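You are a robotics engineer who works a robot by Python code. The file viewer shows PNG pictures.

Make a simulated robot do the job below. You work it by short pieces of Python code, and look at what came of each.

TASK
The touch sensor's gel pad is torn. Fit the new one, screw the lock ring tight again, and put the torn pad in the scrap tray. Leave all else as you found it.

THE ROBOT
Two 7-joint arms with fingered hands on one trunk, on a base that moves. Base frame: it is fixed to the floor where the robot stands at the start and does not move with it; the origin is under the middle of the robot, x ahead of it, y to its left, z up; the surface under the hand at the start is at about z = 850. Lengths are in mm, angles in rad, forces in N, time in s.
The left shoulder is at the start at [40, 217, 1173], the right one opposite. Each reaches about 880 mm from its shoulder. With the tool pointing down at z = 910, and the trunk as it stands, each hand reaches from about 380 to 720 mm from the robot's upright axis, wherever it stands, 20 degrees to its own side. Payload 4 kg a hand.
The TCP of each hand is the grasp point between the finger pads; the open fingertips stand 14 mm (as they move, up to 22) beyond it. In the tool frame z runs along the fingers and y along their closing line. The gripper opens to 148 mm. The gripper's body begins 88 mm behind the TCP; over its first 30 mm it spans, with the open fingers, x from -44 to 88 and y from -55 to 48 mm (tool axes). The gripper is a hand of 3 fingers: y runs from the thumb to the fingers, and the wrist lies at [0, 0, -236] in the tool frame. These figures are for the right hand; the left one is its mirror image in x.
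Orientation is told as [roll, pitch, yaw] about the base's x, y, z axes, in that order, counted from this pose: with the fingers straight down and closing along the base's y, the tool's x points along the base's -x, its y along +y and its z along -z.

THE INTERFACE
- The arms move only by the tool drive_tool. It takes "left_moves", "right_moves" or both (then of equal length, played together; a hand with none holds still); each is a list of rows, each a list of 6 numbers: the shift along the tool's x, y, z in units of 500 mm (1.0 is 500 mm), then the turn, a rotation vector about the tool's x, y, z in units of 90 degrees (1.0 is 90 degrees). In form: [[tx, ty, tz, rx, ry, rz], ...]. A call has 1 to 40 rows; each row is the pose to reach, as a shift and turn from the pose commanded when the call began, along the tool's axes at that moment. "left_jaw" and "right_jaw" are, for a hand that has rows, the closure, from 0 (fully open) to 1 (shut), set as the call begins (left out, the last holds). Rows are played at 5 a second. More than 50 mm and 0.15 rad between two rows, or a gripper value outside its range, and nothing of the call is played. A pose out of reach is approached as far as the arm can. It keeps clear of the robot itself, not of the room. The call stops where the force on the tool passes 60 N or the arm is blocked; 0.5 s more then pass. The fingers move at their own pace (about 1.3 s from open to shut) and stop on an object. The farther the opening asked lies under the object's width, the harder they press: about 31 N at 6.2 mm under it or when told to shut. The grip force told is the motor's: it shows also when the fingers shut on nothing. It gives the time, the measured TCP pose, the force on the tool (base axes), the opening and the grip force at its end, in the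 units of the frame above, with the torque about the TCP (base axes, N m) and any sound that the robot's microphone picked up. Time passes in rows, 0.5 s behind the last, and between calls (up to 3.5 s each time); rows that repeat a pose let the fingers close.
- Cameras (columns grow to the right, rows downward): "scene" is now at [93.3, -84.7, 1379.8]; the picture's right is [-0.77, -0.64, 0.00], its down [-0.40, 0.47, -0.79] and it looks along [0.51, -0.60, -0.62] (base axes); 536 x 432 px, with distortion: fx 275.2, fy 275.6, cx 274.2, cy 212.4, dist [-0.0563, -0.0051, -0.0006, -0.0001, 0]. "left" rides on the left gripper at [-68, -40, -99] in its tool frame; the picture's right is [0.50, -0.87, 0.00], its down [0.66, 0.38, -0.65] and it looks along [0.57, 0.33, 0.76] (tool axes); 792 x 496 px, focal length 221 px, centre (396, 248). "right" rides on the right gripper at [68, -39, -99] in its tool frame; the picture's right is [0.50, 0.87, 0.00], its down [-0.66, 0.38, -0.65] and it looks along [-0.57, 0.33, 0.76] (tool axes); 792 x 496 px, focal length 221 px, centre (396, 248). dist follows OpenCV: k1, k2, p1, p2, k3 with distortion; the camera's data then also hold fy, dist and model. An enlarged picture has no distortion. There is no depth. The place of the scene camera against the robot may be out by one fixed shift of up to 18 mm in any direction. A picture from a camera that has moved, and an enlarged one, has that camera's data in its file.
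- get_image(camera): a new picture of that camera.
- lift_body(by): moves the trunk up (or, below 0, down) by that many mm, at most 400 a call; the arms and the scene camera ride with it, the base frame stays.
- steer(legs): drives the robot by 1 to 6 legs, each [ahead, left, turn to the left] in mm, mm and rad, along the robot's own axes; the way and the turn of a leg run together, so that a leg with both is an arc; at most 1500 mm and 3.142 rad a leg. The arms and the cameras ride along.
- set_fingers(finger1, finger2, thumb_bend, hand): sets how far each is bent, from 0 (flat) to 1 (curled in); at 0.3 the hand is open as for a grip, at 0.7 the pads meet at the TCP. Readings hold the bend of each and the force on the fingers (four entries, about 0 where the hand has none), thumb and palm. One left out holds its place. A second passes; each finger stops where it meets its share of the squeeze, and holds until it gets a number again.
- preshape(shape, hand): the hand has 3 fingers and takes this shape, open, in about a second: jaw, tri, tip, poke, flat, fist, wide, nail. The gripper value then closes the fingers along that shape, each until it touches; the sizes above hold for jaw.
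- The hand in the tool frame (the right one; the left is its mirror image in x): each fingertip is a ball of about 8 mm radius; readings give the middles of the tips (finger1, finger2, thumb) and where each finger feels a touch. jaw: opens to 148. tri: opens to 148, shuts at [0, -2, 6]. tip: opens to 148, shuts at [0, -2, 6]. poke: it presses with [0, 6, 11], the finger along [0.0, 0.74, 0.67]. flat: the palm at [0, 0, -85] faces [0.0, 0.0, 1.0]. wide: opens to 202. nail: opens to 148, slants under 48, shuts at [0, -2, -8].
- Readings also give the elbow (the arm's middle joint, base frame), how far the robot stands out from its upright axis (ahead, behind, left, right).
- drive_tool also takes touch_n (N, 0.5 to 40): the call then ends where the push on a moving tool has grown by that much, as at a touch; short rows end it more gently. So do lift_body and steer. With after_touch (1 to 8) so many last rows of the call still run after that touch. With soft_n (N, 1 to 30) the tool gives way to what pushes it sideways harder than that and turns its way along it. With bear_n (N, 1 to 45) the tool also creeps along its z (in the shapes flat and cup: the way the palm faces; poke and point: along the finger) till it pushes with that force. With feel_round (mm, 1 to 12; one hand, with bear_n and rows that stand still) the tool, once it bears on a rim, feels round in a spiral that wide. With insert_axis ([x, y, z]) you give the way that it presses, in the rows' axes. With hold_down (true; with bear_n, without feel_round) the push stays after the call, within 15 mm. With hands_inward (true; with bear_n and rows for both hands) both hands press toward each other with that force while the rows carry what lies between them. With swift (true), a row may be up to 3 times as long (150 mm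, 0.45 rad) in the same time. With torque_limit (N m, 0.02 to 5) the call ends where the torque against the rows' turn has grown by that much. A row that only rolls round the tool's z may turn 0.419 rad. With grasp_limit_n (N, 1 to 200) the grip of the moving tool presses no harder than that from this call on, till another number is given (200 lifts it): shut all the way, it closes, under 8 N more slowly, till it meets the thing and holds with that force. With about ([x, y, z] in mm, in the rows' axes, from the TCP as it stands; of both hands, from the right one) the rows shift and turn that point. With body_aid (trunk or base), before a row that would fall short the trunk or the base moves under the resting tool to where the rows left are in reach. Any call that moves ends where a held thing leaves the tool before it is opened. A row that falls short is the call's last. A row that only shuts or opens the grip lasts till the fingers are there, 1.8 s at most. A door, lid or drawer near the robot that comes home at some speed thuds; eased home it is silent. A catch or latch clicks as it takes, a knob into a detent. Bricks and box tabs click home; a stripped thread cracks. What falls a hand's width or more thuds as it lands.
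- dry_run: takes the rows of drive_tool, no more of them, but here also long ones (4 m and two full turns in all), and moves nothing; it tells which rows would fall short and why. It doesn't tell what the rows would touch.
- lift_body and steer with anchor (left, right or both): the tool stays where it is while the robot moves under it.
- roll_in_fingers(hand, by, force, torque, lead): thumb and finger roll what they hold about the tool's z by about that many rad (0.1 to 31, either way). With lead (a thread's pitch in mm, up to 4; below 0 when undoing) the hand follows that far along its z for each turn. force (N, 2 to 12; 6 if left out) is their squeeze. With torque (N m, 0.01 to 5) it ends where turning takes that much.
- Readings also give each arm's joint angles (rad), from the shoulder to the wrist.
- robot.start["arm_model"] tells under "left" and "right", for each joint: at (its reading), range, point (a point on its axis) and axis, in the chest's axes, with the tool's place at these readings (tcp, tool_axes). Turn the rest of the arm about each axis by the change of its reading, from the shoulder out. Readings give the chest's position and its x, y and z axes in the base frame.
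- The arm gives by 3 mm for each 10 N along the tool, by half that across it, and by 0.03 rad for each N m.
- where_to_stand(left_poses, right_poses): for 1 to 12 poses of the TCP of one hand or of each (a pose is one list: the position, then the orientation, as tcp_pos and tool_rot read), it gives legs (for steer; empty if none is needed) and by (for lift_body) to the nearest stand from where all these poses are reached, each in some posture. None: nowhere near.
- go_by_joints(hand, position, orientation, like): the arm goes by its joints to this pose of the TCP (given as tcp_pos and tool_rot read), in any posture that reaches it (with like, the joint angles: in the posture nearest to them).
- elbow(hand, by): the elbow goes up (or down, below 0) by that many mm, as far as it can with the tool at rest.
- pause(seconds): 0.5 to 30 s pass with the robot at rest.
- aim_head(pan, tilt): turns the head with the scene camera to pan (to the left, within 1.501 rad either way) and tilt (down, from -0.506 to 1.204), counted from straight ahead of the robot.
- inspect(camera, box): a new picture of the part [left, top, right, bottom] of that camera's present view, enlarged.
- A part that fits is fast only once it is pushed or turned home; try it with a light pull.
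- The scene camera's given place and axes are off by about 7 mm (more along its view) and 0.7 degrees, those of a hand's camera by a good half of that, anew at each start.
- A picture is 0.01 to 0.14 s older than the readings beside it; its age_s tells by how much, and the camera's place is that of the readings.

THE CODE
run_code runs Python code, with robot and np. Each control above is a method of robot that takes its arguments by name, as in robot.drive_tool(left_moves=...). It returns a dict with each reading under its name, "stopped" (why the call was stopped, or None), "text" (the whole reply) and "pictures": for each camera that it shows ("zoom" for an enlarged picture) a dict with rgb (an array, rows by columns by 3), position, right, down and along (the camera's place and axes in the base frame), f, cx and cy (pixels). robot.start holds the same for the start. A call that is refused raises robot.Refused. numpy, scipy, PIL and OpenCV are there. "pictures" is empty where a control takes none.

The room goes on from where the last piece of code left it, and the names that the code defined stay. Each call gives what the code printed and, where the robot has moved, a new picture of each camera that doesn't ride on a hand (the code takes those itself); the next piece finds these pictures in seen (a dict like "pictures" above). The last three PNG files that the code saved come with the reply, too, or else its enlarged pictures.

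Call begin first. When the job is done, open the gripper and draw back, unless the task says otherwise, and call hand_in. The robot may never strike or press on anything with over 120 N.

Request:
begin()

```text
The code runs in /workdir/runs/start0.
time: 0.0
left_tcp_pos: [312.7, -20.1, 1100.0]
left_tool_rot: [0.0, -0.001, 0.003]
left_force: [0.6, 0.9, -0.1]
left_torque: [0.0, -0.04, 0.05]
left_opening: 148.0
left_finger_force: 0.1
left_shape: jaw
left_bend: [0.3, 0.3, 0.3]
left_finger forces: [0.0, 0.0, 0.1, 0.0, 0.0, 0.0]
left_fingertips: [[-70.9, 40.8, 5.7], [71.5, 39.9, 5.6], [0.0, -82.6, 5.0]]
left_joint angles: [2.45, 0.134, -1.93, 2.046, -1.155, 1.281, -0.379]
left_elbow: [282.6, 237.1, 1448.6]
right_tcp_pos: [356.0, -381.6, 1128.1]
right_tool_rot: [0.002, 0.001, -0.002]
right_force: [0.0, -0.7, 0.8]
right_torque: [0.02, 0.03, 0.03]
right_opening: 147.8
right_finger_force: 0.1
right_shape: jaw
right_bend: [0.3, 0.3, 0.3]
right_finger forces: [0.1, 0.0, 0.0, 0.1, 0.0, 0.0]
right_fingertips: [[71.3, 41.0, 5.8], [-70.4, 41.0, 5.6], [0.8, -82.6, 5.9]]
right_joint angles: [-0.264, 2.082, 0.548, 2.009, -1.637, 1.901, 1.607]
right_elbow: [115.6, -527.0, 1350.6]
trunk travel left (down, up): [-343.0, 162.0]
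robot x, y, heading: [-0.9, 0.1, 0.004]
stands out: [440.0, 276.0, 308.0, 610.0]
chest position: [3.8, -1.4, 1172.2]
chest axes: [[1.0, 0.0, -0.0032], [0.0, 1.0, 0.0019], [0.0032, -0.0019, 1.0]]
head pan, tilt: [-0.873, 0.66]
at 0 s; pictures: scene
```

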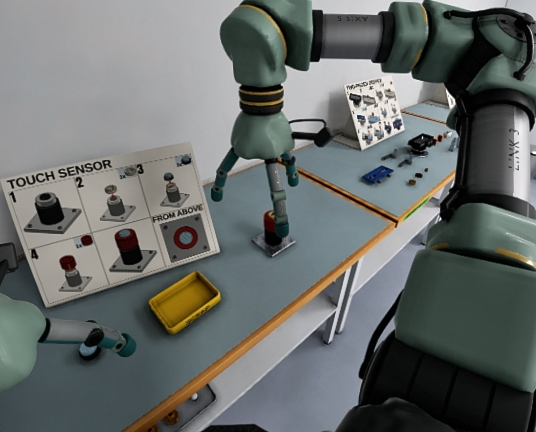

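```python
from PIL import Image
import json
def save(p,name,scale=1):
    im=Image.fromarray(np.asarray(p['rgb']).astype(np.uint8))
    if scale!=1: im=im.resize((int(im.width*scale),int(im.height*scale)),Image.LANCZOS)
    im.save(name)
r=robot.inspect(camera='scene',box=[0,135,230,315]); save(r['pictures']['zoom'],'card.png'); print({k:(v if k!='rgb' else v.shape) for k,v in r['pictures']['zoom'].items()})
r=robot.get_image(camera='left'); save(r['pictures']['left'],'left.png')
r=robot.get_image(camera='right'); save(r['pictures']['right'],'right.png')
print(r['text'])
print(robot.start.keys())
print(robot.start['arm_model'])
```

```text
{'position': array([  93.3,  -84.7, 1379.8]), 'right': array([-0.7665, -0.6422,  0.0013]), 'down': array([-0.3958,  0.4709, -0.7884]), 'along': array([ 0.5057, -0.6049, -0.6151]), 'f': 576.9, 'cx': 628.7, 'cy': 186.8, 'age_s': 0.034, 'rgb': (434, 536, 3)}
taken
dict_keys(['stopped', 'text', 'time', 'left_tcp_pos', 'left_tool_rot', 'left_force', 'left_torque', 'left_opening', 'left_finger_force', 'left_shape', 'left_bend', 'left_finger forces', 'left_fingertips', 'left_joint angles', 'left_elbow', 'right_tcp_pos', 'right_tool_rot', 'right_force', 'right_torque', 'right_opening', 'right_finger_force', 'right_shape', 'right_bend', 'right_finger forces', 'right_fingertips', 'right_joint angles', 'right_elbow', 'trunk travel left (down, up)', 'robot x, y, heading', 'stands out', 'chest position', 'chest axes', 'head pan, tilt', 'pictures', 'arm_model'])
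{'left': {'at': [2.45131, 0.13369, -1.92999, 2.04553, -1.15488, 1.28072, -0.37961], 'range': [[-1.15192, 2.96706], [-0.40143, 2.56563], [-2.56563, 2.56563], [0.03491, 2.51327], [-2.86234, 2.86234], [-2.86234, 2.86234], [-3.00197, 3.00197]], 'point': [[36.2, 148.6, 0.7], [36.2, 218.7, 0.5], [105.1, 233.5, 84.5], [276.4, 240.0, 276.5], [300.2, 152.0, 254.3], [304.9, -15.5, 167.2], [305.2, -15.7, 112.2]], 'axis': [[0.0, -1.0, 0.0019], [-0.7731, 0.0012, 0.6343], [-0.6287, -0.1347, -0.7659], [0.694, 0.3472, -0.6307], [-0.0246, 0.887, 0.4611], [0.8005, 0.3239, 0.5043], [-0.0067, 0.0038, 1.0]], 'slides': [False, False, False, False, False, False, False], 'tcp': [306.4, -16.4, -68.5], 'tool_axes': [[-1.0, -0.0015, -0.0067], [-0.0014, 1.0, -0.0038], [0.0067, -0.0038, -1.0]]}, 'right': {'at': [-0.26354, 2.0827, 0.54786, 2.00975, -1.63694, 1.89979, 1.60762], 'range': [[-1.15192, 2.96706], [-0.40143, 2.56563], [-2.56563, 2.56563], [0.03491, 2.51327], [-2.86234, 2.86234], [-2.86234, 2.86234], [-3.00197, 3.00197]], 'point': [[36.2, -144.2, 1.2], [36.2, -214.4, 1.3], [50.0, -309.8, 53.4], [110.6, -524.8, 181.4], [197.1, -491.8, 196.7], [348.0, -378.2, 196.0], [348.3, -378.3, 141.0]], 'axis': [[0.0, -1.0, 0.0019], [-0.9663, 0.0005, 0.2574], [0.1261, -0.8709, 0.4749], [-0.3117, 0.4197, 0.8524], [0.7989, 0.6014, -0.004], [-0.0269, 0.8641, -0.5025], [0.0068, -0.0025, -1.0]], 'slides': [False, False, False, False, False, False, False], 'tcp': [349.6, -378.8, -39.7], 'tool_axes': [[-1.0, 0.0017, -0.0068], [0.0017, 1.0, -0.0025], [0.0068, -0.0025, -1.0]]}}
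at 0 s; pictures: card.png, left.png, right.png
```

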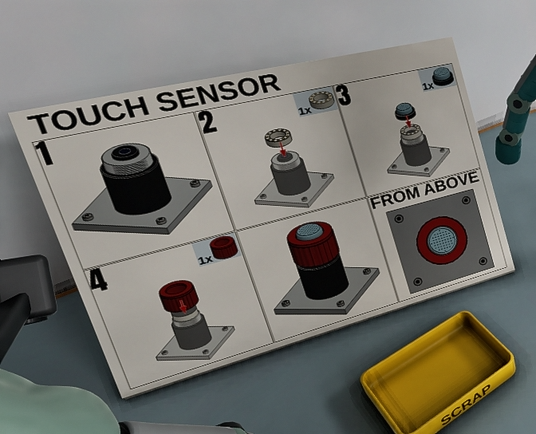

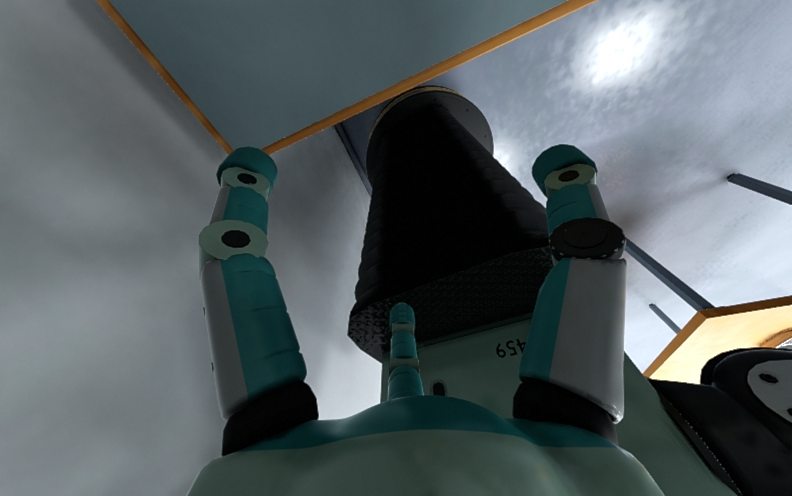

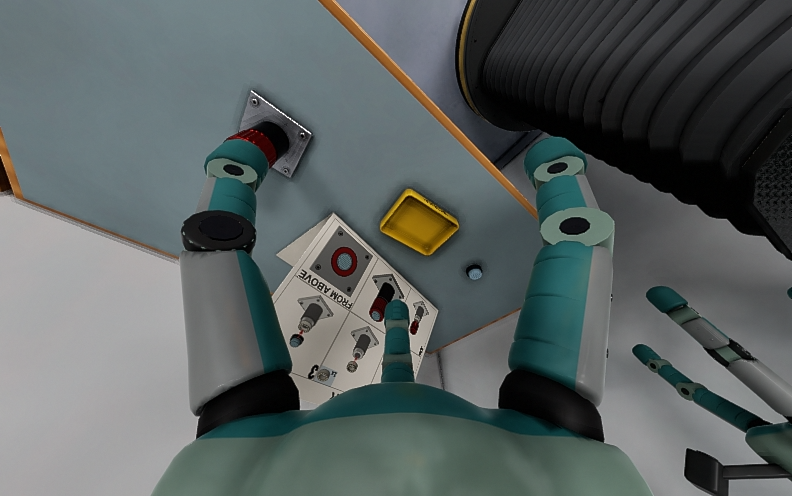

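```python
def zoom(cam,box,name,scale=1.6):
    r=robot.inspect(camera=cam,box=[int(b) for b in box]); p=r['pictures']['zoom']; save(p,name,scale); return p
zoom('scene',[5,170,105,250],'c1.png')
zoom('scene',[85,140,205,235],'c2.png')
zoom('scene',[25,205,225,305],'c3.png')
```

```text
at 0 s; pictures: c1.png, c2.png, c3.png
```

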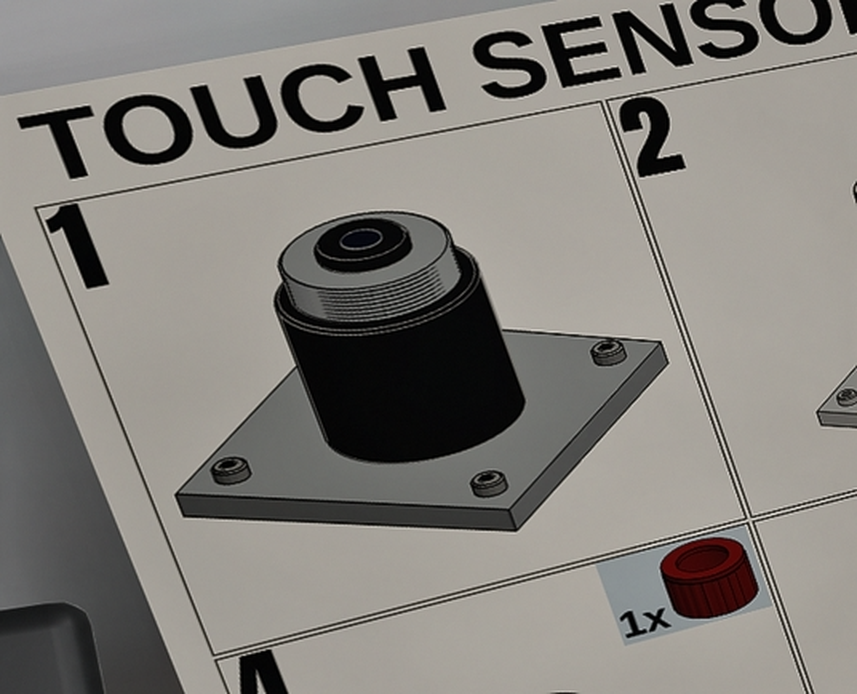

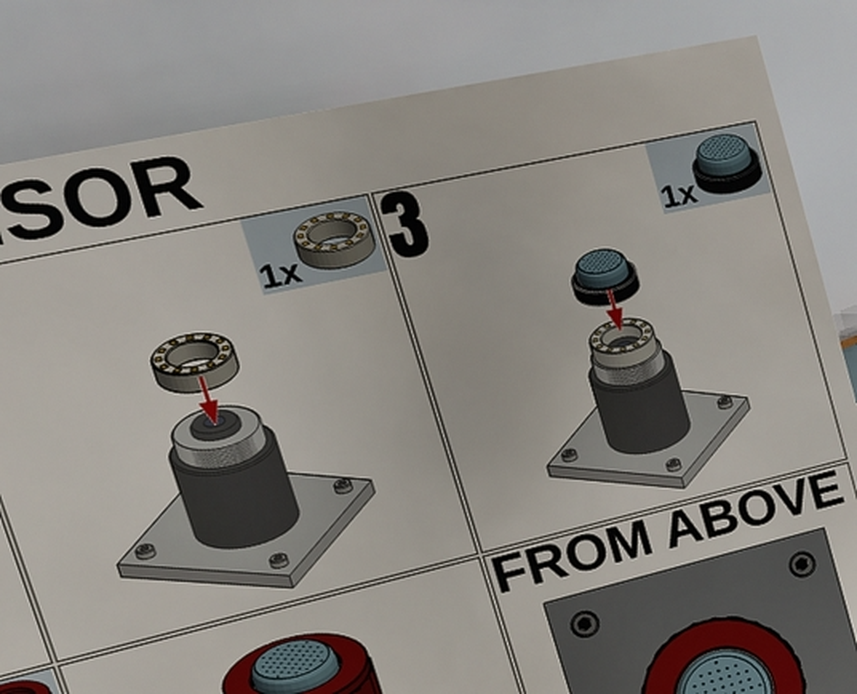

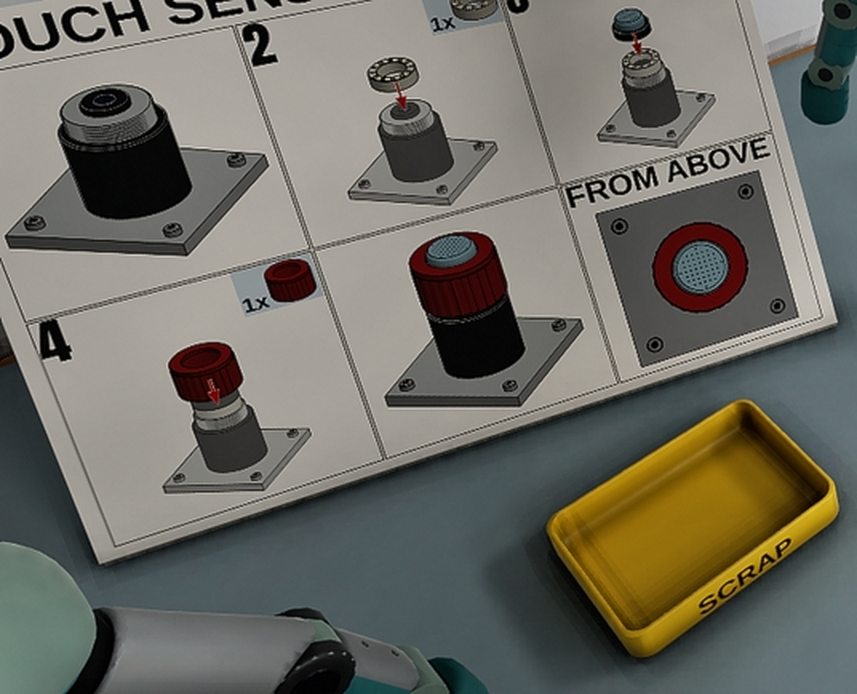

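```python
zoom('scene',[235,195,315,265],'s1.png')
zoom('scene',[55,305,145,380],'s2.png')
zoom('right',[430,230,520,310],'s3.png')
```

```text
at 0 s; pictures: s1.png, s2.png, s3.png
```

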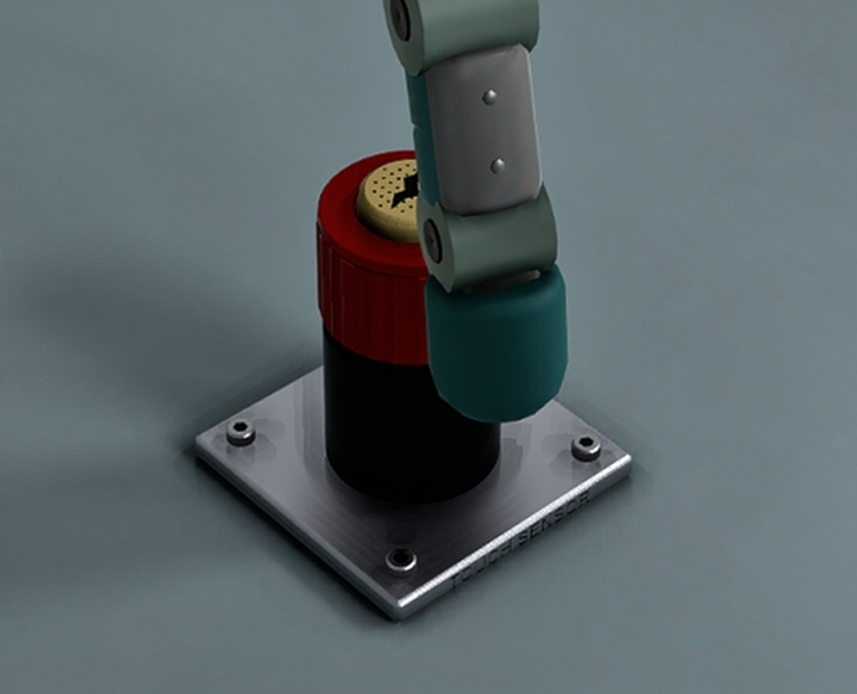

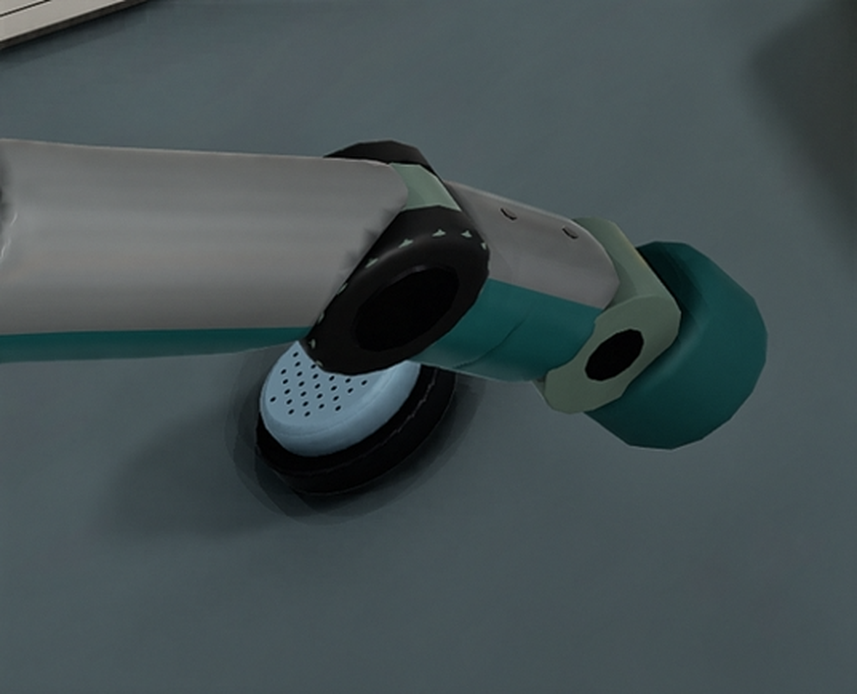

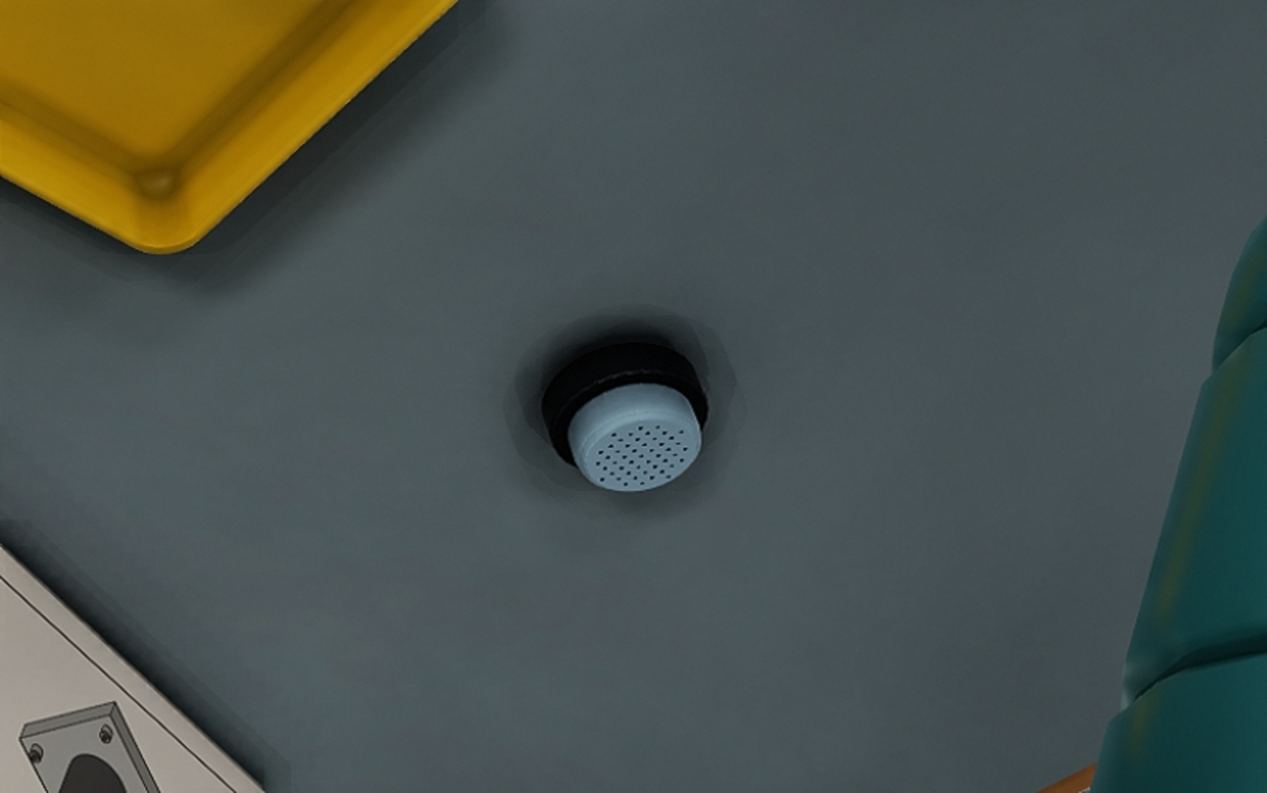

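```python
import cv2
from scipy.spatial.transform import Rotation as Rot
np.set_printoptions(precision=2,suppress=True,linewidth=160)
R0=np.diag([-1.,1,-1])
def Rof(rpy): return Rot.from_euler('xyz',rpy).as_matrix()@R0
def rpyof(R): return Rot.from_matrix(R@R0.T).as_euler('xyz')
def ray(p,u,v):
    if 'dist' in p and p['dist'] is not None:
        K=np.array([[p['f'],0,p['cx']],[0,p.get('fy',p['f']),p['cy']],[0,0,1.]])
        x,y=cv2.undistortPoints(np.array([[[u,v]]],float),K,np.array(p['dist'],float))[0,0]
    else:
        x=(u-p['cx'])/p['f'];y=(v-p['cy'])/p['f']
    d=np.array(p['along'])+x*np.array(p['right'])+y*np.array(p['down'])
    return np.array(p['position'],float),d/np.linalg.norm(d)
def onz(p,u,v,z):
    o,d=ray(p,u,v); return o+d*(z-o[2])/d[2]
def proj(p,P):
    q=np.asarray(P,float)-np.array(p['position'])
    x=q@np.array(p['right']);y=q@np.array(p['down']);z=q@np.array(p['along'])
    x=x/z;y=y/z
    if 'dist' in p and p['dist'] is not None:
        k1,k2,p1,p2,k3=p['dist'];r2=x*x+y*y;k=1+k1*r2+k2*r2*r2+k3*r2**3
        x,y=x*k+2*p1*x*y+p2*(r2+2*x*x),y*k+p1*(r2+2*y*y)+2*p2*x*y
    return np.stack([p['cx']+p['f']*x,p['cy']+p.get('fy',p['f'])*y],-1)
def tri(rays):
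    A=np.zeros((3,3));b=np.zeros(3)
    for o,d in rays:
        M=np.eye(3)-np.outer(d,d);A+=M;b+=M@o
    P=np.linalg.solve(A,b)
    return P,[np.linalg.norm(np.cross(P-o,d)) for o,d in rays]
ps=robot.get_image(camera='scene')['pictures']['scene']; pr=robot.get_image(camera='right')['pictures']['right']
print({k:v for k,v in ps.items() if k!='rgb'}); print({k:v for k,v in pr.items() if k!='rgb'})
print('pad',tri([ray(ps,89,348),ray(pr,475,272)]))
print('sensor', onz(ps,273.5,242,856), onz(pr,280,135,856))
for uv in [(149,302),(197,272),(221,294),(172,328)]: print('tray',onz(ps,*uv,875))
for uv in [(46,307),(219,256)]: print('card',onz(ps,*uv,850))
for uv in [(130,428),(392,226),(300,168)]: print('edge',onz(ps,*uv,850))
```

```text
{'position': array([  93.3,  -84.7, 1379.8]), 'right': array([-0.77, -0.64,  0.  ]), 'down': array([-0.4 ,  0.47, -0.79]), 'along': array([ 0.51, -0.6 , -0.62]), 'f': 275.2, 'cx': 274.2, 'cy': 212.4, 'fy': 275.6, 'dist': array([-0.06, -0.01, -0.  , -0.  ,  0.  ]), 'model': 'radial', 'age_s': 0.034}
{'position': array([ 287.7, -421.7, 1226. ]), 'right': array([-0.5 ,  0.87,  0.  ]), 'down': array([0.66, 0.38, 0.65]), 'along': array([ 0.57,  0.33, -0.76]), 'f': 221.1, 'cx': 396.0, 'cy': 248.0, 'age_s': 0.02}
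pad (array([547.96, -35.14, 832.49]), [np.float64(3.254218531908351), np.float64(3.254218531908187)])
sensor [ 441.41 -498.33  856.  ] [ 455.08 -530.46  856.  ]
tray [ 513.36 -171.53  875.  ]
tray [ 501.13 -290.37  875.  ]
tray [ 411.91 -286.05  875.  ]
tray [ 425.2  -169.56  875.  ]
card [700.07  -8.41 850.  ]
card [ 520.49 -371.41  850.  ]
edge [344.18 -23.34 850.  ]
edge [ 218.17 -780.86  850.  ]
edge [ 633.77 -889.8   850.  ]
at 0 s; pictures: none, as the robot has not moved
```

```python
S={'last':robot.start}
def upd(r):
    if 'right_tcp_pos' in r: S['last']=r
    return r
def pose(h):
    r=S['last']; return np.array(r[h+'_tcp_pos'],float),Rof(r[h+'_tool_rot'])
CMD={h:pose(h) for h in ('left','right')}
def brief(r,h):
    keys=['tcp_pos','tool_rot','force','torque','opening','finger_force','finger forces','joint angles']
    print('t',r.get('time'),'stopped:',r.get('stopped'),'|',' '.join(f"{k}={r.get(h+'_'+k)}" for k in keys))
    known=set(robot.start.keys())
    ex={k:v for k,v in r.items() if k not in known}
    if ex: print('   extra',ex)
def rows_to(h,pos,R,step=35,astep=0.12,base=None):
    p0,Rc=base if base is not None else CMD[h]
    d=Rc.T@(np.asarray(pos,float)-p0); w=Rot.from_matrix(Rc.T@R).as_rotvec()
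    n=int(max(1,np.ceil(np.linalg.norm(d)/step),np.ceil(np.linalg.norm(w)/astep)))
    return [list(d*(i/n)/500)+list(w*(i/n)/(np.pi/2)) for i in range(1,n+1)]
def move(h,pos=None,R=None,step=35,astep=0.12,hold=0,jaw=None,quiet=False,**kw):
    if pos is None: pos=CMD[h][0]
    if R is None: R=CMD[h][1]
    rows=rows_to(h,pos,R,step,astep); rows+= [rows[-1]]*hold
    assert len(rows)<=40,len(rows)
    a={h+'_moves':[[float(x) for x in row] for row in rows]}
    if jaw is not None: a[h+'_jaw']=float(jaw)
    r=upd(robot.drive_tool(**a,**kw))
    pm,Rm=pose(h)
    if r['stopped'] or 'bear_n' in kw or 'soft_n' in kw or np.linalg.norm(pm-pos)>6: CMD[h]=(pm,Rm)
    else: CMD[h]=(np.array(pos,float),R)
    if not quiet: brief(r,h)
    return r
def dry(h,pos,R):
    rows=rows_to(h,pos,R,step=50,astep=0.15)
    r=robot.dry_run(**{h+'_moves':[[float(x) for x in row] for row in rows]}); print(r['text'])
def Y(yaw): return Rof([0,0,yaw])
dry('right',[460,-520,1020],Y(0))
dry('right',[460,-520,930],Y(0))
dry('right',[548,-35,860],Y(0))
dry('right',[465,-230,880],Y(0))
dry('left',[460,-520,930],Y(0))
print(robot.where_to_stand(left_poses=[[460,-520,930,0,0,0],[548,-35,850,0,0,0]],right_poses=[[460,-520,930,0,0,0]])['text'])
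r=move('right',[420,-450,1060],Y(0)); print(r['text'])
p=robot.get_image(camera='right')['pictures']['right']; save(p,'r.png')
```

```text
every row is in reach
right fingertips at the last pose, as now bent (base frame): [[389.0, -479.0, 1015.0], [531.0, -479.0, 1016.0], [460.0, -602.0, 1016.0]]
every row is in reach
right fingertips at the last pose, as now bent (base frame): [[389.0, -480.0, 925.0], [531.0, -480.0, 926.0], [460.0, -603.0, 926.0]]
right hand would fall short: row 7, 8, 9, 10 (row 7: joint 1, 2 at its end (1 is at the shoulder); short by 37.0 mm and 0.0 rad; another posture of the arm reaches the last pose; with body_aid the robot looks for a place from which the rows are in reach)
right fingertips at the last pose, as now bent (base frame): [[477.0, 5.0, 855.0], [619.0, 5.0, 855.0], [548.0, -118.0, 855.0]]
every row is in reach
right fingertips at the last pose, as now bent (base frame): [[394.0, -190.0, 875.0], [536.0, -190.0, 875.0], [465.0, -313.0, 875.0]]
left hand would fall short: row 5, 6, 7, 8, 9, 10, 11 (row 5: joint 2 at its end (1 is at the shoulder); short by 14.0 mm and 0.017 rad; no clear posture reaches the last pose from here; it does with the base 0.0 mm ahead and -450.0 to the left; with body_aid the robot looks for a place from which the rows are in reach)
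left fingertips at the last pose, as now bent (base frame): [[530.0, -479.0, 926.0], [388.0, -479.0, 926.0], [459.0, -602.0, 926.0]]
legs: [[75.0, -300.0, 0.0], [0.0, 0.0, -0.262]]
by: 0.0
t 2.3 stopped: None | tcp_pos=[420.1, -450.2, 1061.2] tool_rot=[-0.001, 0.001, -0.003] force=[-0.3, -1.1, 0.5] torque=[-0.01, 0.0, 0.0] opening=147.8 finger_force=0.1 finger forces=[0.1, 0.1, 0.0, 0.1, 0.0, 0.1] joint angles=[-0.48, 2.066, 0.478, 1.773, -1.684, 1.721, 1.452]
   extra {"right joints allow a turn about the tool's z of": [1.571, -4.363]}
time: 2.3
left_tcp_pos: [312.6, -19.6, 1099.9]
left_tool_rot: [0.002, -0.001, 0.003]
left_force: [-0.3, 0.0, -0.2]
left_torque: [-0.02, 0.0, 0.01]
left_opening: 148.0
left_finger_force: 0.1
left_shape: jaw
left_bend: [0.3, 0.3, 0.3]
left_finger forces: [0.0, 0.0, 0.1, 0.0, 0.0, 0.0]
left_fingertips: [[-70.9, 40.8, 5.7], [71.5, 39.9, 5.6], [0.0, -82.6, 5.0]]
left_joint angles: [2.452, 0.134, -1.93, 2.047, -1.154, 1.281, -0.38]
left_elbow: [282.0, 237.3, 1445.9]
right_tcp_pos: [420.1, -450.2, 1061.2]
right_tool_rot: [-0.001, 0.001, -0.003]
right_force: [-0.3, -1.1, 0.5]
right_torque: [-0.01, 0.0, 0.0]
right_opening: 147.8
right_finger_force: 0.1
right_shape: jaw
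right_bend: [0.3, 0.3, 0.3]
right_finger forces: [0.1, 0.1, 0.0, 0.1, 0.0, 0.1]
right_fingertips: [[71.3, 41.0, 5.8], [-70.4, 41.0, 5.6], [0.8, -82.6, 5.9]]
right_joint angles: [-0.48, 2.066, 0.478, 1.773, -1.684, 1.721, 1.452]
right_elbow: [149.8, -530.6, 1327.8]
right joints allow a turn about the tool's z of: [1.571, -4.363]
trunk travel left (down, up): [-343.0, 162.0]
robot x, y, heading: [-0.9, 0.1, 0.004]
stands out: [502.0, 276.0, 308.0, 611.0]
chest position: [4.0, -1.5, 1172.2]
chest axes: [[1.0, 0.0, -0.0034], [0.0, 1.0, 0.0019], [0.0034, -0.0019, 1.0]]
head pan, tilt: [-0.873, 0.66]
at 2 s; pictures: scene, r.png
```

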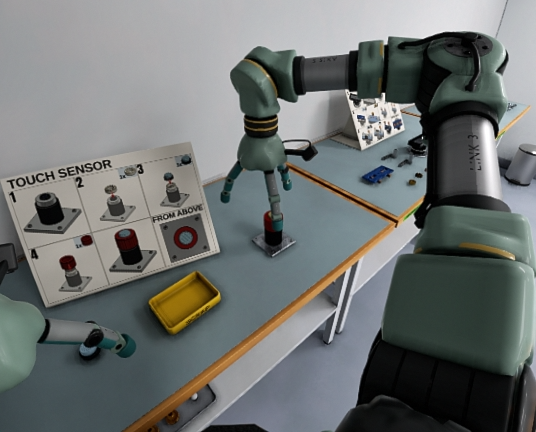

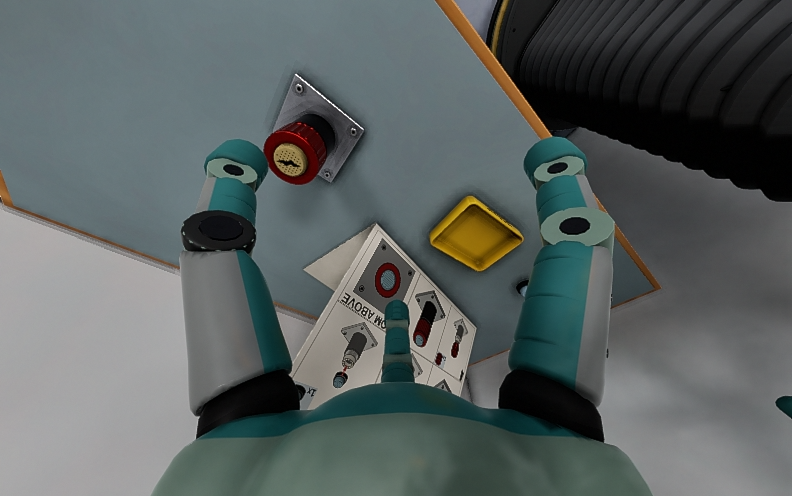

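```python
V={}
def snap(name,cam='right',P=None,half=60,box=None,show=True,scale=1):
    if box is None:
        p=robot.get_image(camera=cam)['pictures'][cam]
        if P is None:
            p['tool']=pose(cam) if cam!='scene' else None; V[name]=p
            if show: save(p,name+'.png',scale)
            return p
        u,v=proj(p,P); H,W=p['rgb'].shape[:2]
        hw=half*W/H
        u=min(max(u,hw),W-hw); v=min(max(v,half),H-half)
        box=[u-hw,v-half,u+hw,v+half]
    p=robot.inspect(camera=cam,box=[int(round(b)) for b in box])['pictures']['zoom']
    p['tool']=pose(cam) if cam!='scene' else None
    V[name]=p
    if show: save(p,name+'.png',scale)
    return p
p1=robot.get_image(camera='right')['pictures']['right']
print(tri([ray(p1,299,89),ray(pr,254,101)]))
print(tri([ray(p1,353,131),ray(pr,303,134)]))
print(tri([ray(p1,329,175),ray(pr,287,171)]))
snap('a0',box=[215,60,415,195])
print({k:v for k,v in V['a0'].items() if k!='rgb'})
```

```text
(array([ 427.67, -569.69,  857.89]), [np.float64(0.707803311267629), np.float64(0.7078033112677607)])
(array([ 439.12, -501.14,  850.11]), [np.float64(0.7456994154427713), np.float64(0.7456994154430122)])
(array([ 505.04, -507.72,  860.47]), [np.float64(0.28860110201246514), np.float64(0.2886011020125119)])
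{'position': array([ 350.4, -488.8, 1160.5]), 'right': array([-0.5 ,  0.87, -0.  ]), 'down': array([0.65, 0.38, 0.65]), 'along': array([ 0.57,  0.33, -0.76]), 'f': 812.2, 'cx': 693.6, 'cy': 690.7, 'age_s': 0.038, 'tool': (array([ 420.1, -450.2, 1061.2]), array([[-1.,  0., -0.],
       [ 0.,  1., -0.],
       [ 0., -0., -1.]]))}
at 2 s; pictures: a0.png
```

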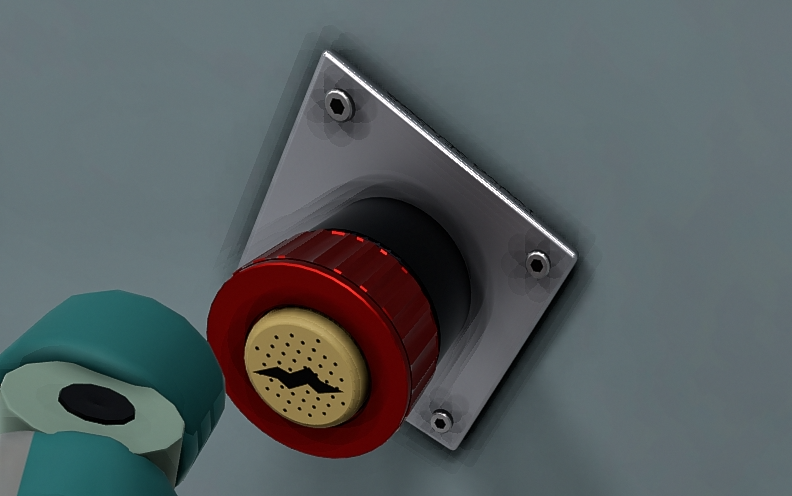

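```python
C=np.array([466.,-539,900])
move('right',[466,-539,1030],Y(0))
snap('b0',P=C,half=75)
move('right',[466,-539,1030],Y(1.57))
snap('b1',P=C,half=75)
move('right',[466,-539,1030],Y(3.14))
snap('b2',P=C,half=75)
```

```text
t 3.6 stopped: None | tcp_pos=[465.6, -540.6, 1030.4] tool_rot=[0.001, 0.001, -0.001] force=[-0.7, 0.3, -0.6] torque=[0.0, -0.03, 0.0] opening=147.8 finger_force=0.1 finger forces=[0.0, 0.0, 0.1, 0.0, 0.1, 0.0] joint angles=[-0.688, 2.096, 0.476, 1.37, -1.623, 1.667, 1.121]
   extra {"right joints allow a turn about the tool's z of": [1.92, -4.014]}
t 7.0 stopped: None | tcp_pos=[465.9, -540.3, 1031.3] tool_rot=[0.001, 0.0, 1.574] force=[-0.4, 0.1, -0.2] torque=[0.0, 0.03, 0.0] opening=147.8 finger_force=0.1 finger forces=[0.0, 0.0, 0.0, 0.1, 0.0, 0.0] joint angles=[-0.684, 2.105, 0.461, 1.37, -1.607, 1.656, -0.45]
   extra {"right joints allow a turn about the tool's z of": [3.491, -2.443]}
t 10.8 stopped: None | tcp_pos=[466.5, -539.9, 1031.3] tool_rot=[0.004, 0.002, 3.138] force=[0.1, -0.5, 1.0] torque=[0.01, 0.02, -0.01] opening=147.8 finger_force=0.0 finger forces=[0.0, 0.0, 0.0, 0.1, 0.0, 0.1] joint angles=[-0.67, 2.108, 0.447, 1.379, -1.602, 1.646, -2.004]
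   extra {"right joints allow a turn about the tool's z of": [5.061, -0.873]}
at 11 s; pictures: scene, b0.png, b1.png, b2.png
```

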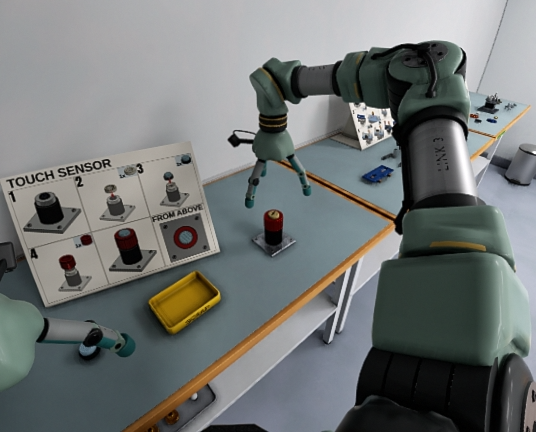

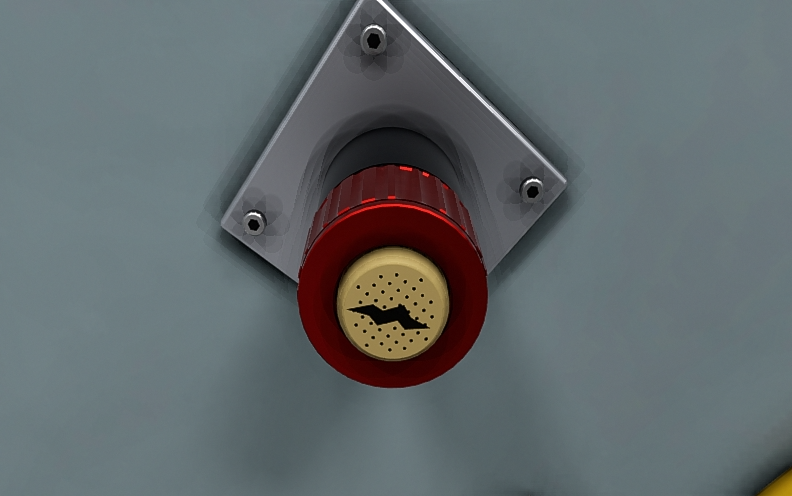

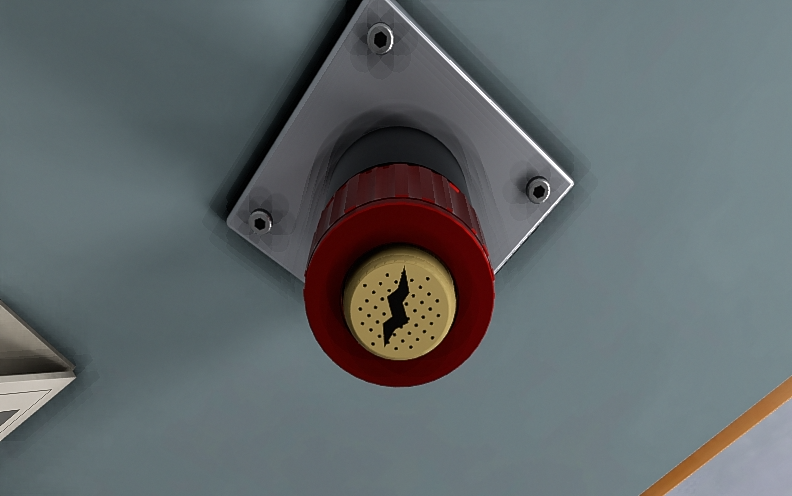

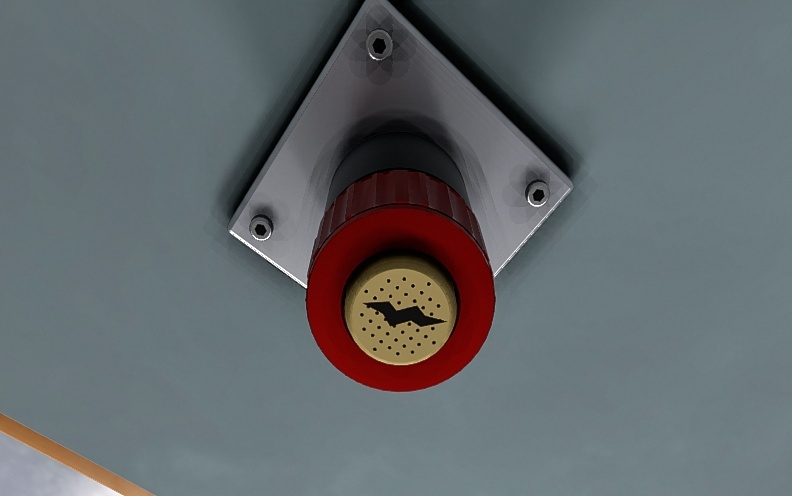

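```python
move('right',[500,-500,1000],Y(2.3),quiet=True)
snap('b3',P=C,half=95)
move('right',[420,-560,1000],Y(0.8),quiet=True)
snap('b4',P=C,half=95)
move('right',[466,-539,985],Y(-0.6),quiet=True)
snap('b5',P=C,half=95)
```

```text
at 19 s; pictures: scene, b3.png, b4.png, b5.png
```

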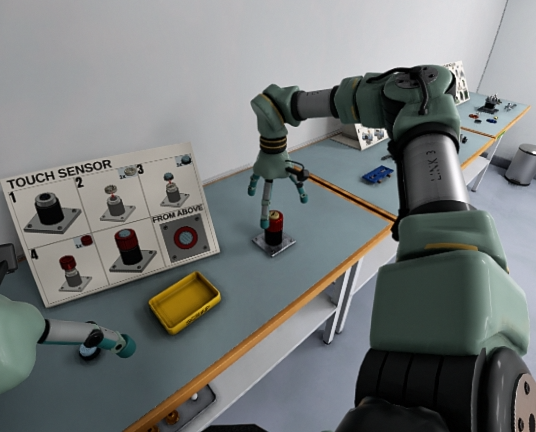

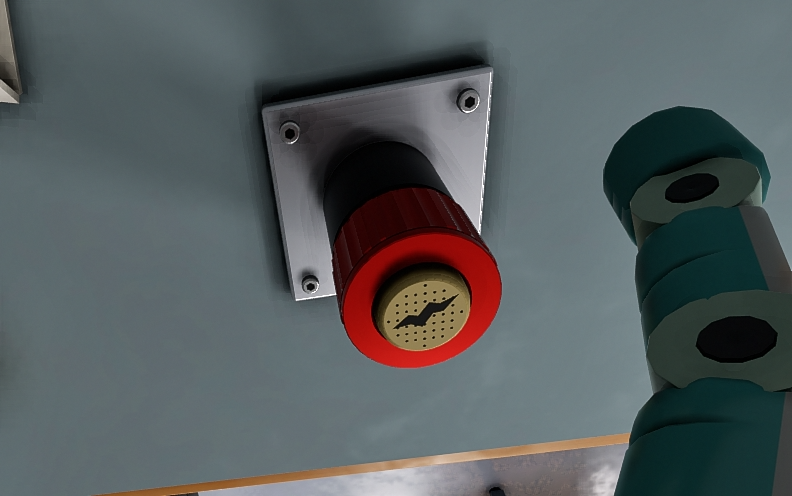

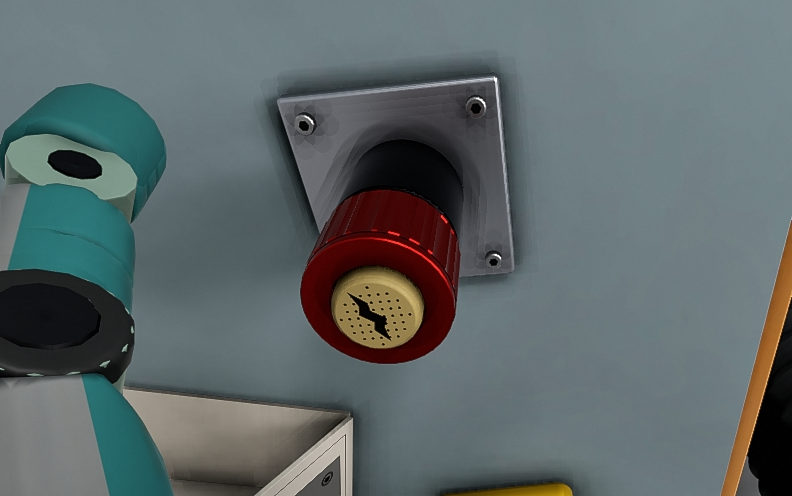

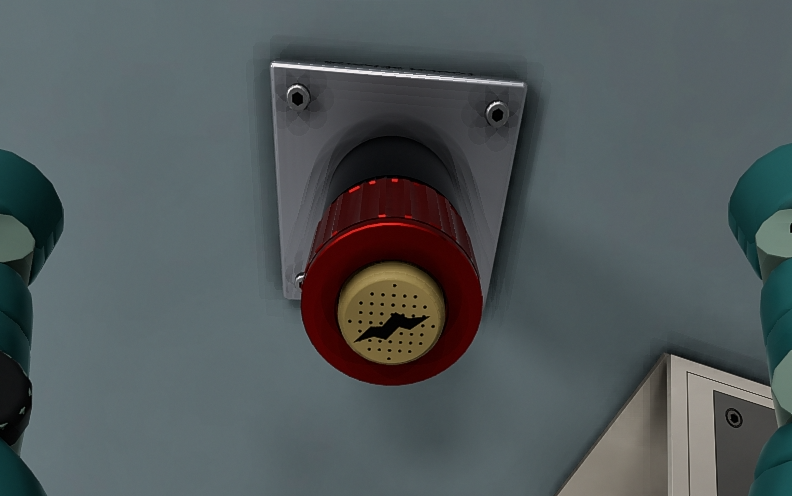

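```python
from scipy.optimize import least_squares
obs={'a0':dict(A=(338,106),B=(537,265),C=(441,422),T1=(253,372),T2=(343,391)),
'b0':dict(A=(373,41),B=(532,191),D=(253,224),T1=(347,309),T2=(430,327)),
'b1':dict(D=(380,39),A=(538,191),C=(260,223),T1=(405,265),T2=(385,348)),
'b2':dict(C=(379,46),D=(537,194),B=(261,229),T1=(447,322),T2=(363,303)),
'b3':dict(C=(289,133),D=(469,101),B=(310,286),T1=(459,294),T2=(393,329)),
'b4':dict(D=(304,125),A=(476,107),B=(494,260),T1=(347,291),T2=(391,340)),
'b5':dict(A=(297,98),B=(497,115),T1=(354,342),T2=(431,316))}
def darkc(p,u,v,r=8):
    g=p['rgb'].astype(float).mean(2); u=int(round(u));v=int(round(v))
    w=g[v-r:v+r+1,u-r:u+r+1]; m=(w<w.min()+25).astype(np.uint8)
    n,lab=cv2.connectedComponents(m,connectivity=4); l=lab[r,r]
    if l==0: return (u,v)
    yy,xx=np.nonzero(lab==l); return (u-r+xx.mean(),v-r+yy.mean())
for k in obs:
    for n in obs[k]:
        if n in 'ABCD':
            c=darkc(V[k],*obs[k][n])
            if np.hypot(c[0]-obs[k][n][0],c[1]-obs[k][n][1])<2: obs[k][n]=c
def corr(p,x):
    q=dict(p); M=np.stack([p['right'],p['down'],p['along']],1).astype(float)
    U,_,Vt=np.linalg.svd(M); M=U@Vt
    q['position']=np.array(p['position'])+M@x[:3]; M2=M@Rot.from_rotvec(x[3:6]).as_matrix()
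    q['right'],q['down'],q['along']=M2[:,0],M2[:,1],M2[:,2]; return q
names=['A','B','C','D','T1','T2']
P0=np.array([tri([ray(V[k],*obs[k][n]) for k in obs if n in obs[k]])[0] for n in names]); print(P0)
def res(x):
    out=[]
    for k in obs:
        q=corr(V[k],x)
        for n,uv in obs[k].items():
            i=names.index(n); out+=list(proj(q,x[6+3*i:9+3*i])-np.array(uv))
    return np.r_[out,x[:3]/3,x[3:6]/0.006]
s=least_squares(res,np.r_[np.zeros(6),P0.ravel()],x_scale=np.r_[1,1,1,.003,.003,.003,np.ones(18)])
XC=s.x[:6]; PP=s.x[6:].reshape(-1,3); print(XC[:3],XC[3:]*1000); print(PP); print(PP[:4].mean(0)); print(s.fun, np.sqrt((s.fun**2).mean()))
print([np.linalg.norm(PP[i]-PP[(i+1)%4]) for i in range(4)])
print(np.sqrt(np.diag(np.linalg.inv(s.jac.T@s.jac))))
for k in obs:
    t,R=V[k]['tool']; print(k,R.T@(V[k]['position']-t),R.T@V[k]['along']*100)
```

```text
[[ 426.7  -569.45  860.93]
 [ 437.15 -500.54  860.22]
 [ 505.74 -510.53  862.13]
 [ 495.14 -579.66  860.41]
 [ 470.89 -551.06  948.32]
 [ 464.42 -529.64  948.32]]
[-1.07 -0.14 -0.58] [5.15 3.19 5.7 ]
[[ 425.69 -570.15  856.81]
 [ 436.66 -500.17  855.69]
 [ 506.35 -510.83  856.6 ]
 [ 495.42 -580.75  856.07]
 [ 470.89 -551.54  946.08]
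 [ 464.45 -529.84  946.07]]
[ 466.03 -540.47  856.29]
[ 0.04 -1.04  0.79 -0.74  0.61  0.06 -0.75 -2.36 -0.04 -1.37 -0.52  0.5  -0.07  0.83  0.28  0.73 -0.89  0.88 -0.06  1.62 -0.48 -1.5   0.06 -1.   -1.2  -0.45
 -1.81 -1.25 -1.68 -2.37 -0.19  1.24 -0.36  1.53  0.57  0.62 -0.48  0.63 -0.38  1.18 -0.14 -0.38 -0.25 -0.79  0.46 -1.28  0.44 -0.99  0.28 -0.58  1.72  0.86
  1.54  1.02  1.1   0.8   1.69  3.05  1.88  2.53  0.64  0.77  0.02  0.46  0.39 -0.81 -0.45 -0.94 -0.36 -0.05 -0.19  0.86  0.53  0.95] 1.0559594190054447
[np.float64(70.84672164442429), np.float64(70.50183375923486), np.float64(70.77389915018853), np.float64(70.53540115132552)]
[0.32 1.97 2.28 0.   0.   0.   0.18 0.19 3.05 0.17 0.17 3.06 0.18 0.19 3.08 0.19 0.18 3.06 0.12 0.12 2.98 0.12 0.11 2.99]
a0 [ 69.68 -38.91 -99.19] [-56.63  32.91  75.56]
b0 [ 68.36 -38.97 -98.57] [-56.7   32.58  75.65]
b1 [ 67.62 -38.58 -99.04] [-56.63  32.72  75.64]
b2 [ 67.75 -40.15 -98.93] [-56.42  32.78  75.78]
b3 [ 67.72 -40.24 -99.49] [-56.7   32.65  75.62]
b4 [ 69.14 -40.34 -98.81] [-56.51  32.65  75.77]
b5 [ 68.06 -40.2  -98.92] [-56.58  32.78  75.67]
at 19 s; pictures: none, as the robot has not moved
```

```python
def cam(k): return corr(V[k],XC)
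def circ(c,r,n=120):
    a=np.linspace(0,2*np.pi,n,endpoint=False); return np.c_[c[0]+r*np.cos(a),c[1]+r*np.sin(a),np.full(n,c[2])]
def redmask(p):
    a=p['rgb'].astype(float); return ((a[...,0]>1.6*a[...,1]+6)&(a[...,0]>1.6*a[...,2]+6)).astype(np.uint8)
def outline(m):
    m=cv2.morphologyEx(m,cv2.MORPH_CLOSE,np.ones((5,5),np.uint8))
    cs,_=cv2.findContours(m,cv2.RETR_EXTERNAL,cv2.CHAIN_APPROX_NONE); return max(cs,key=cv2.contourArea)[:,0,:].astype(float)
def hulldist(pts2,model2):
    h=cv2.convexHull(model2.astype(np.float32))[:,0,:].astype(float)
    e=np.roll(h,-1,0)-h; n=np.c_[e[:,1],-e[:,0]]; n/=np.linalg.norm(n,axis=1)[:,None]+1e-12
    if np.mean(np.einsum('ij,ij->i',n,h-h.mean(0)))<0: n=-n
    return (pts2@n.T-np.einsum('ij,ij->i',n,h)).max(1)
ks=['b0','b1','b2','b3','b4','b5']
OL={k:outline(redmask(V[k]))[::5] for k in ks}
def res(x):
    M=np.r_[circ([x[0],x[1],x[2]],x[3]),circ([x[0],x[1],x[4]],x[3])]
    return np.concatenate([hulldist(OL[k],proj(cam(k),M))+0.5 for k in ks])
s=least_squares(res,[466,-540,940,25,910],loss='soft_l1',diff_step=1e-5); print(s.x,np.sqrt((s.fun**2).mean()))
ringfit=s.x
def yelmask(p):
    a=p['rgb'].astype(float); m=((a[...,1]>1.25*a[...,2]+5)&(a[...,0]<1.5*a[...,1])&(a[...,0]>a[...,1])).astype(np.uint8)
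    m[:200]=0;m[420:]=0;m[:,:280]=0;m[:,520:]=0; return m
OY={k:outline(yelmask(V[k]))[::4] for k in ks}
def res(x):
    M=np.r_[circ([x[0],x[1],x[2]],x[3]),circ([x[0],x[1],x[4]],x[3])]
    return np.concatenate([hulldist(OY[k],proj(cam(k),M))+0.5 for k in ks])
s=least_squares(res,[466,-540,945,14,938],loss='soft_l1',diff_step=1e-5); print(s.x,np.sqrt((s.fun**2).mean()))
def overlay(k,circles,name=None,pts=(),scale=1,q=None):
    q=q or (cam(k)); im=np.ascontiguousarray(V[k]['rgb']).copy()
    if scale!=1: im=cv2.resize(im,None,fx=scale,fy=scale,interpolation=cv2.INTER_CUBIC)
    f=lambda uv:(uv+0.5)*scale-0.5
    for c,r in circles:
        for uv in f(proj(q,circ(c,r,72))): cv2.circle(im,(int(round(uv[0])),int(round(uv[1]))),1,(0,255,0),-1)
    for P in pts:
        uv=f(proj(q,P)); cv2.drawMarker(im,(int(uv[0]),int(uv[1])),(255,0,255),cv2.MARKER_CROSS,12,1)
    Image.fromarray(im).save((name or k+'_o')+'.png')
x=ringfit
overlay('b3',[([x[0],x[1],x[2]],x[3]),([x[0],x[1],x[4]],x[3])],scale=1.5)
snap('sc1','scene',box=[243,200,303,262],scale=1.6)
```

```text
[ 465.81 -540.46  939.45   25.45  902.83] 1.9207905448319356
[ 465.53 -540.61  943.48   14.91  940.37] 1.525361385127227
at 19 s; pictures: b3_o.png, sc1.png
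```

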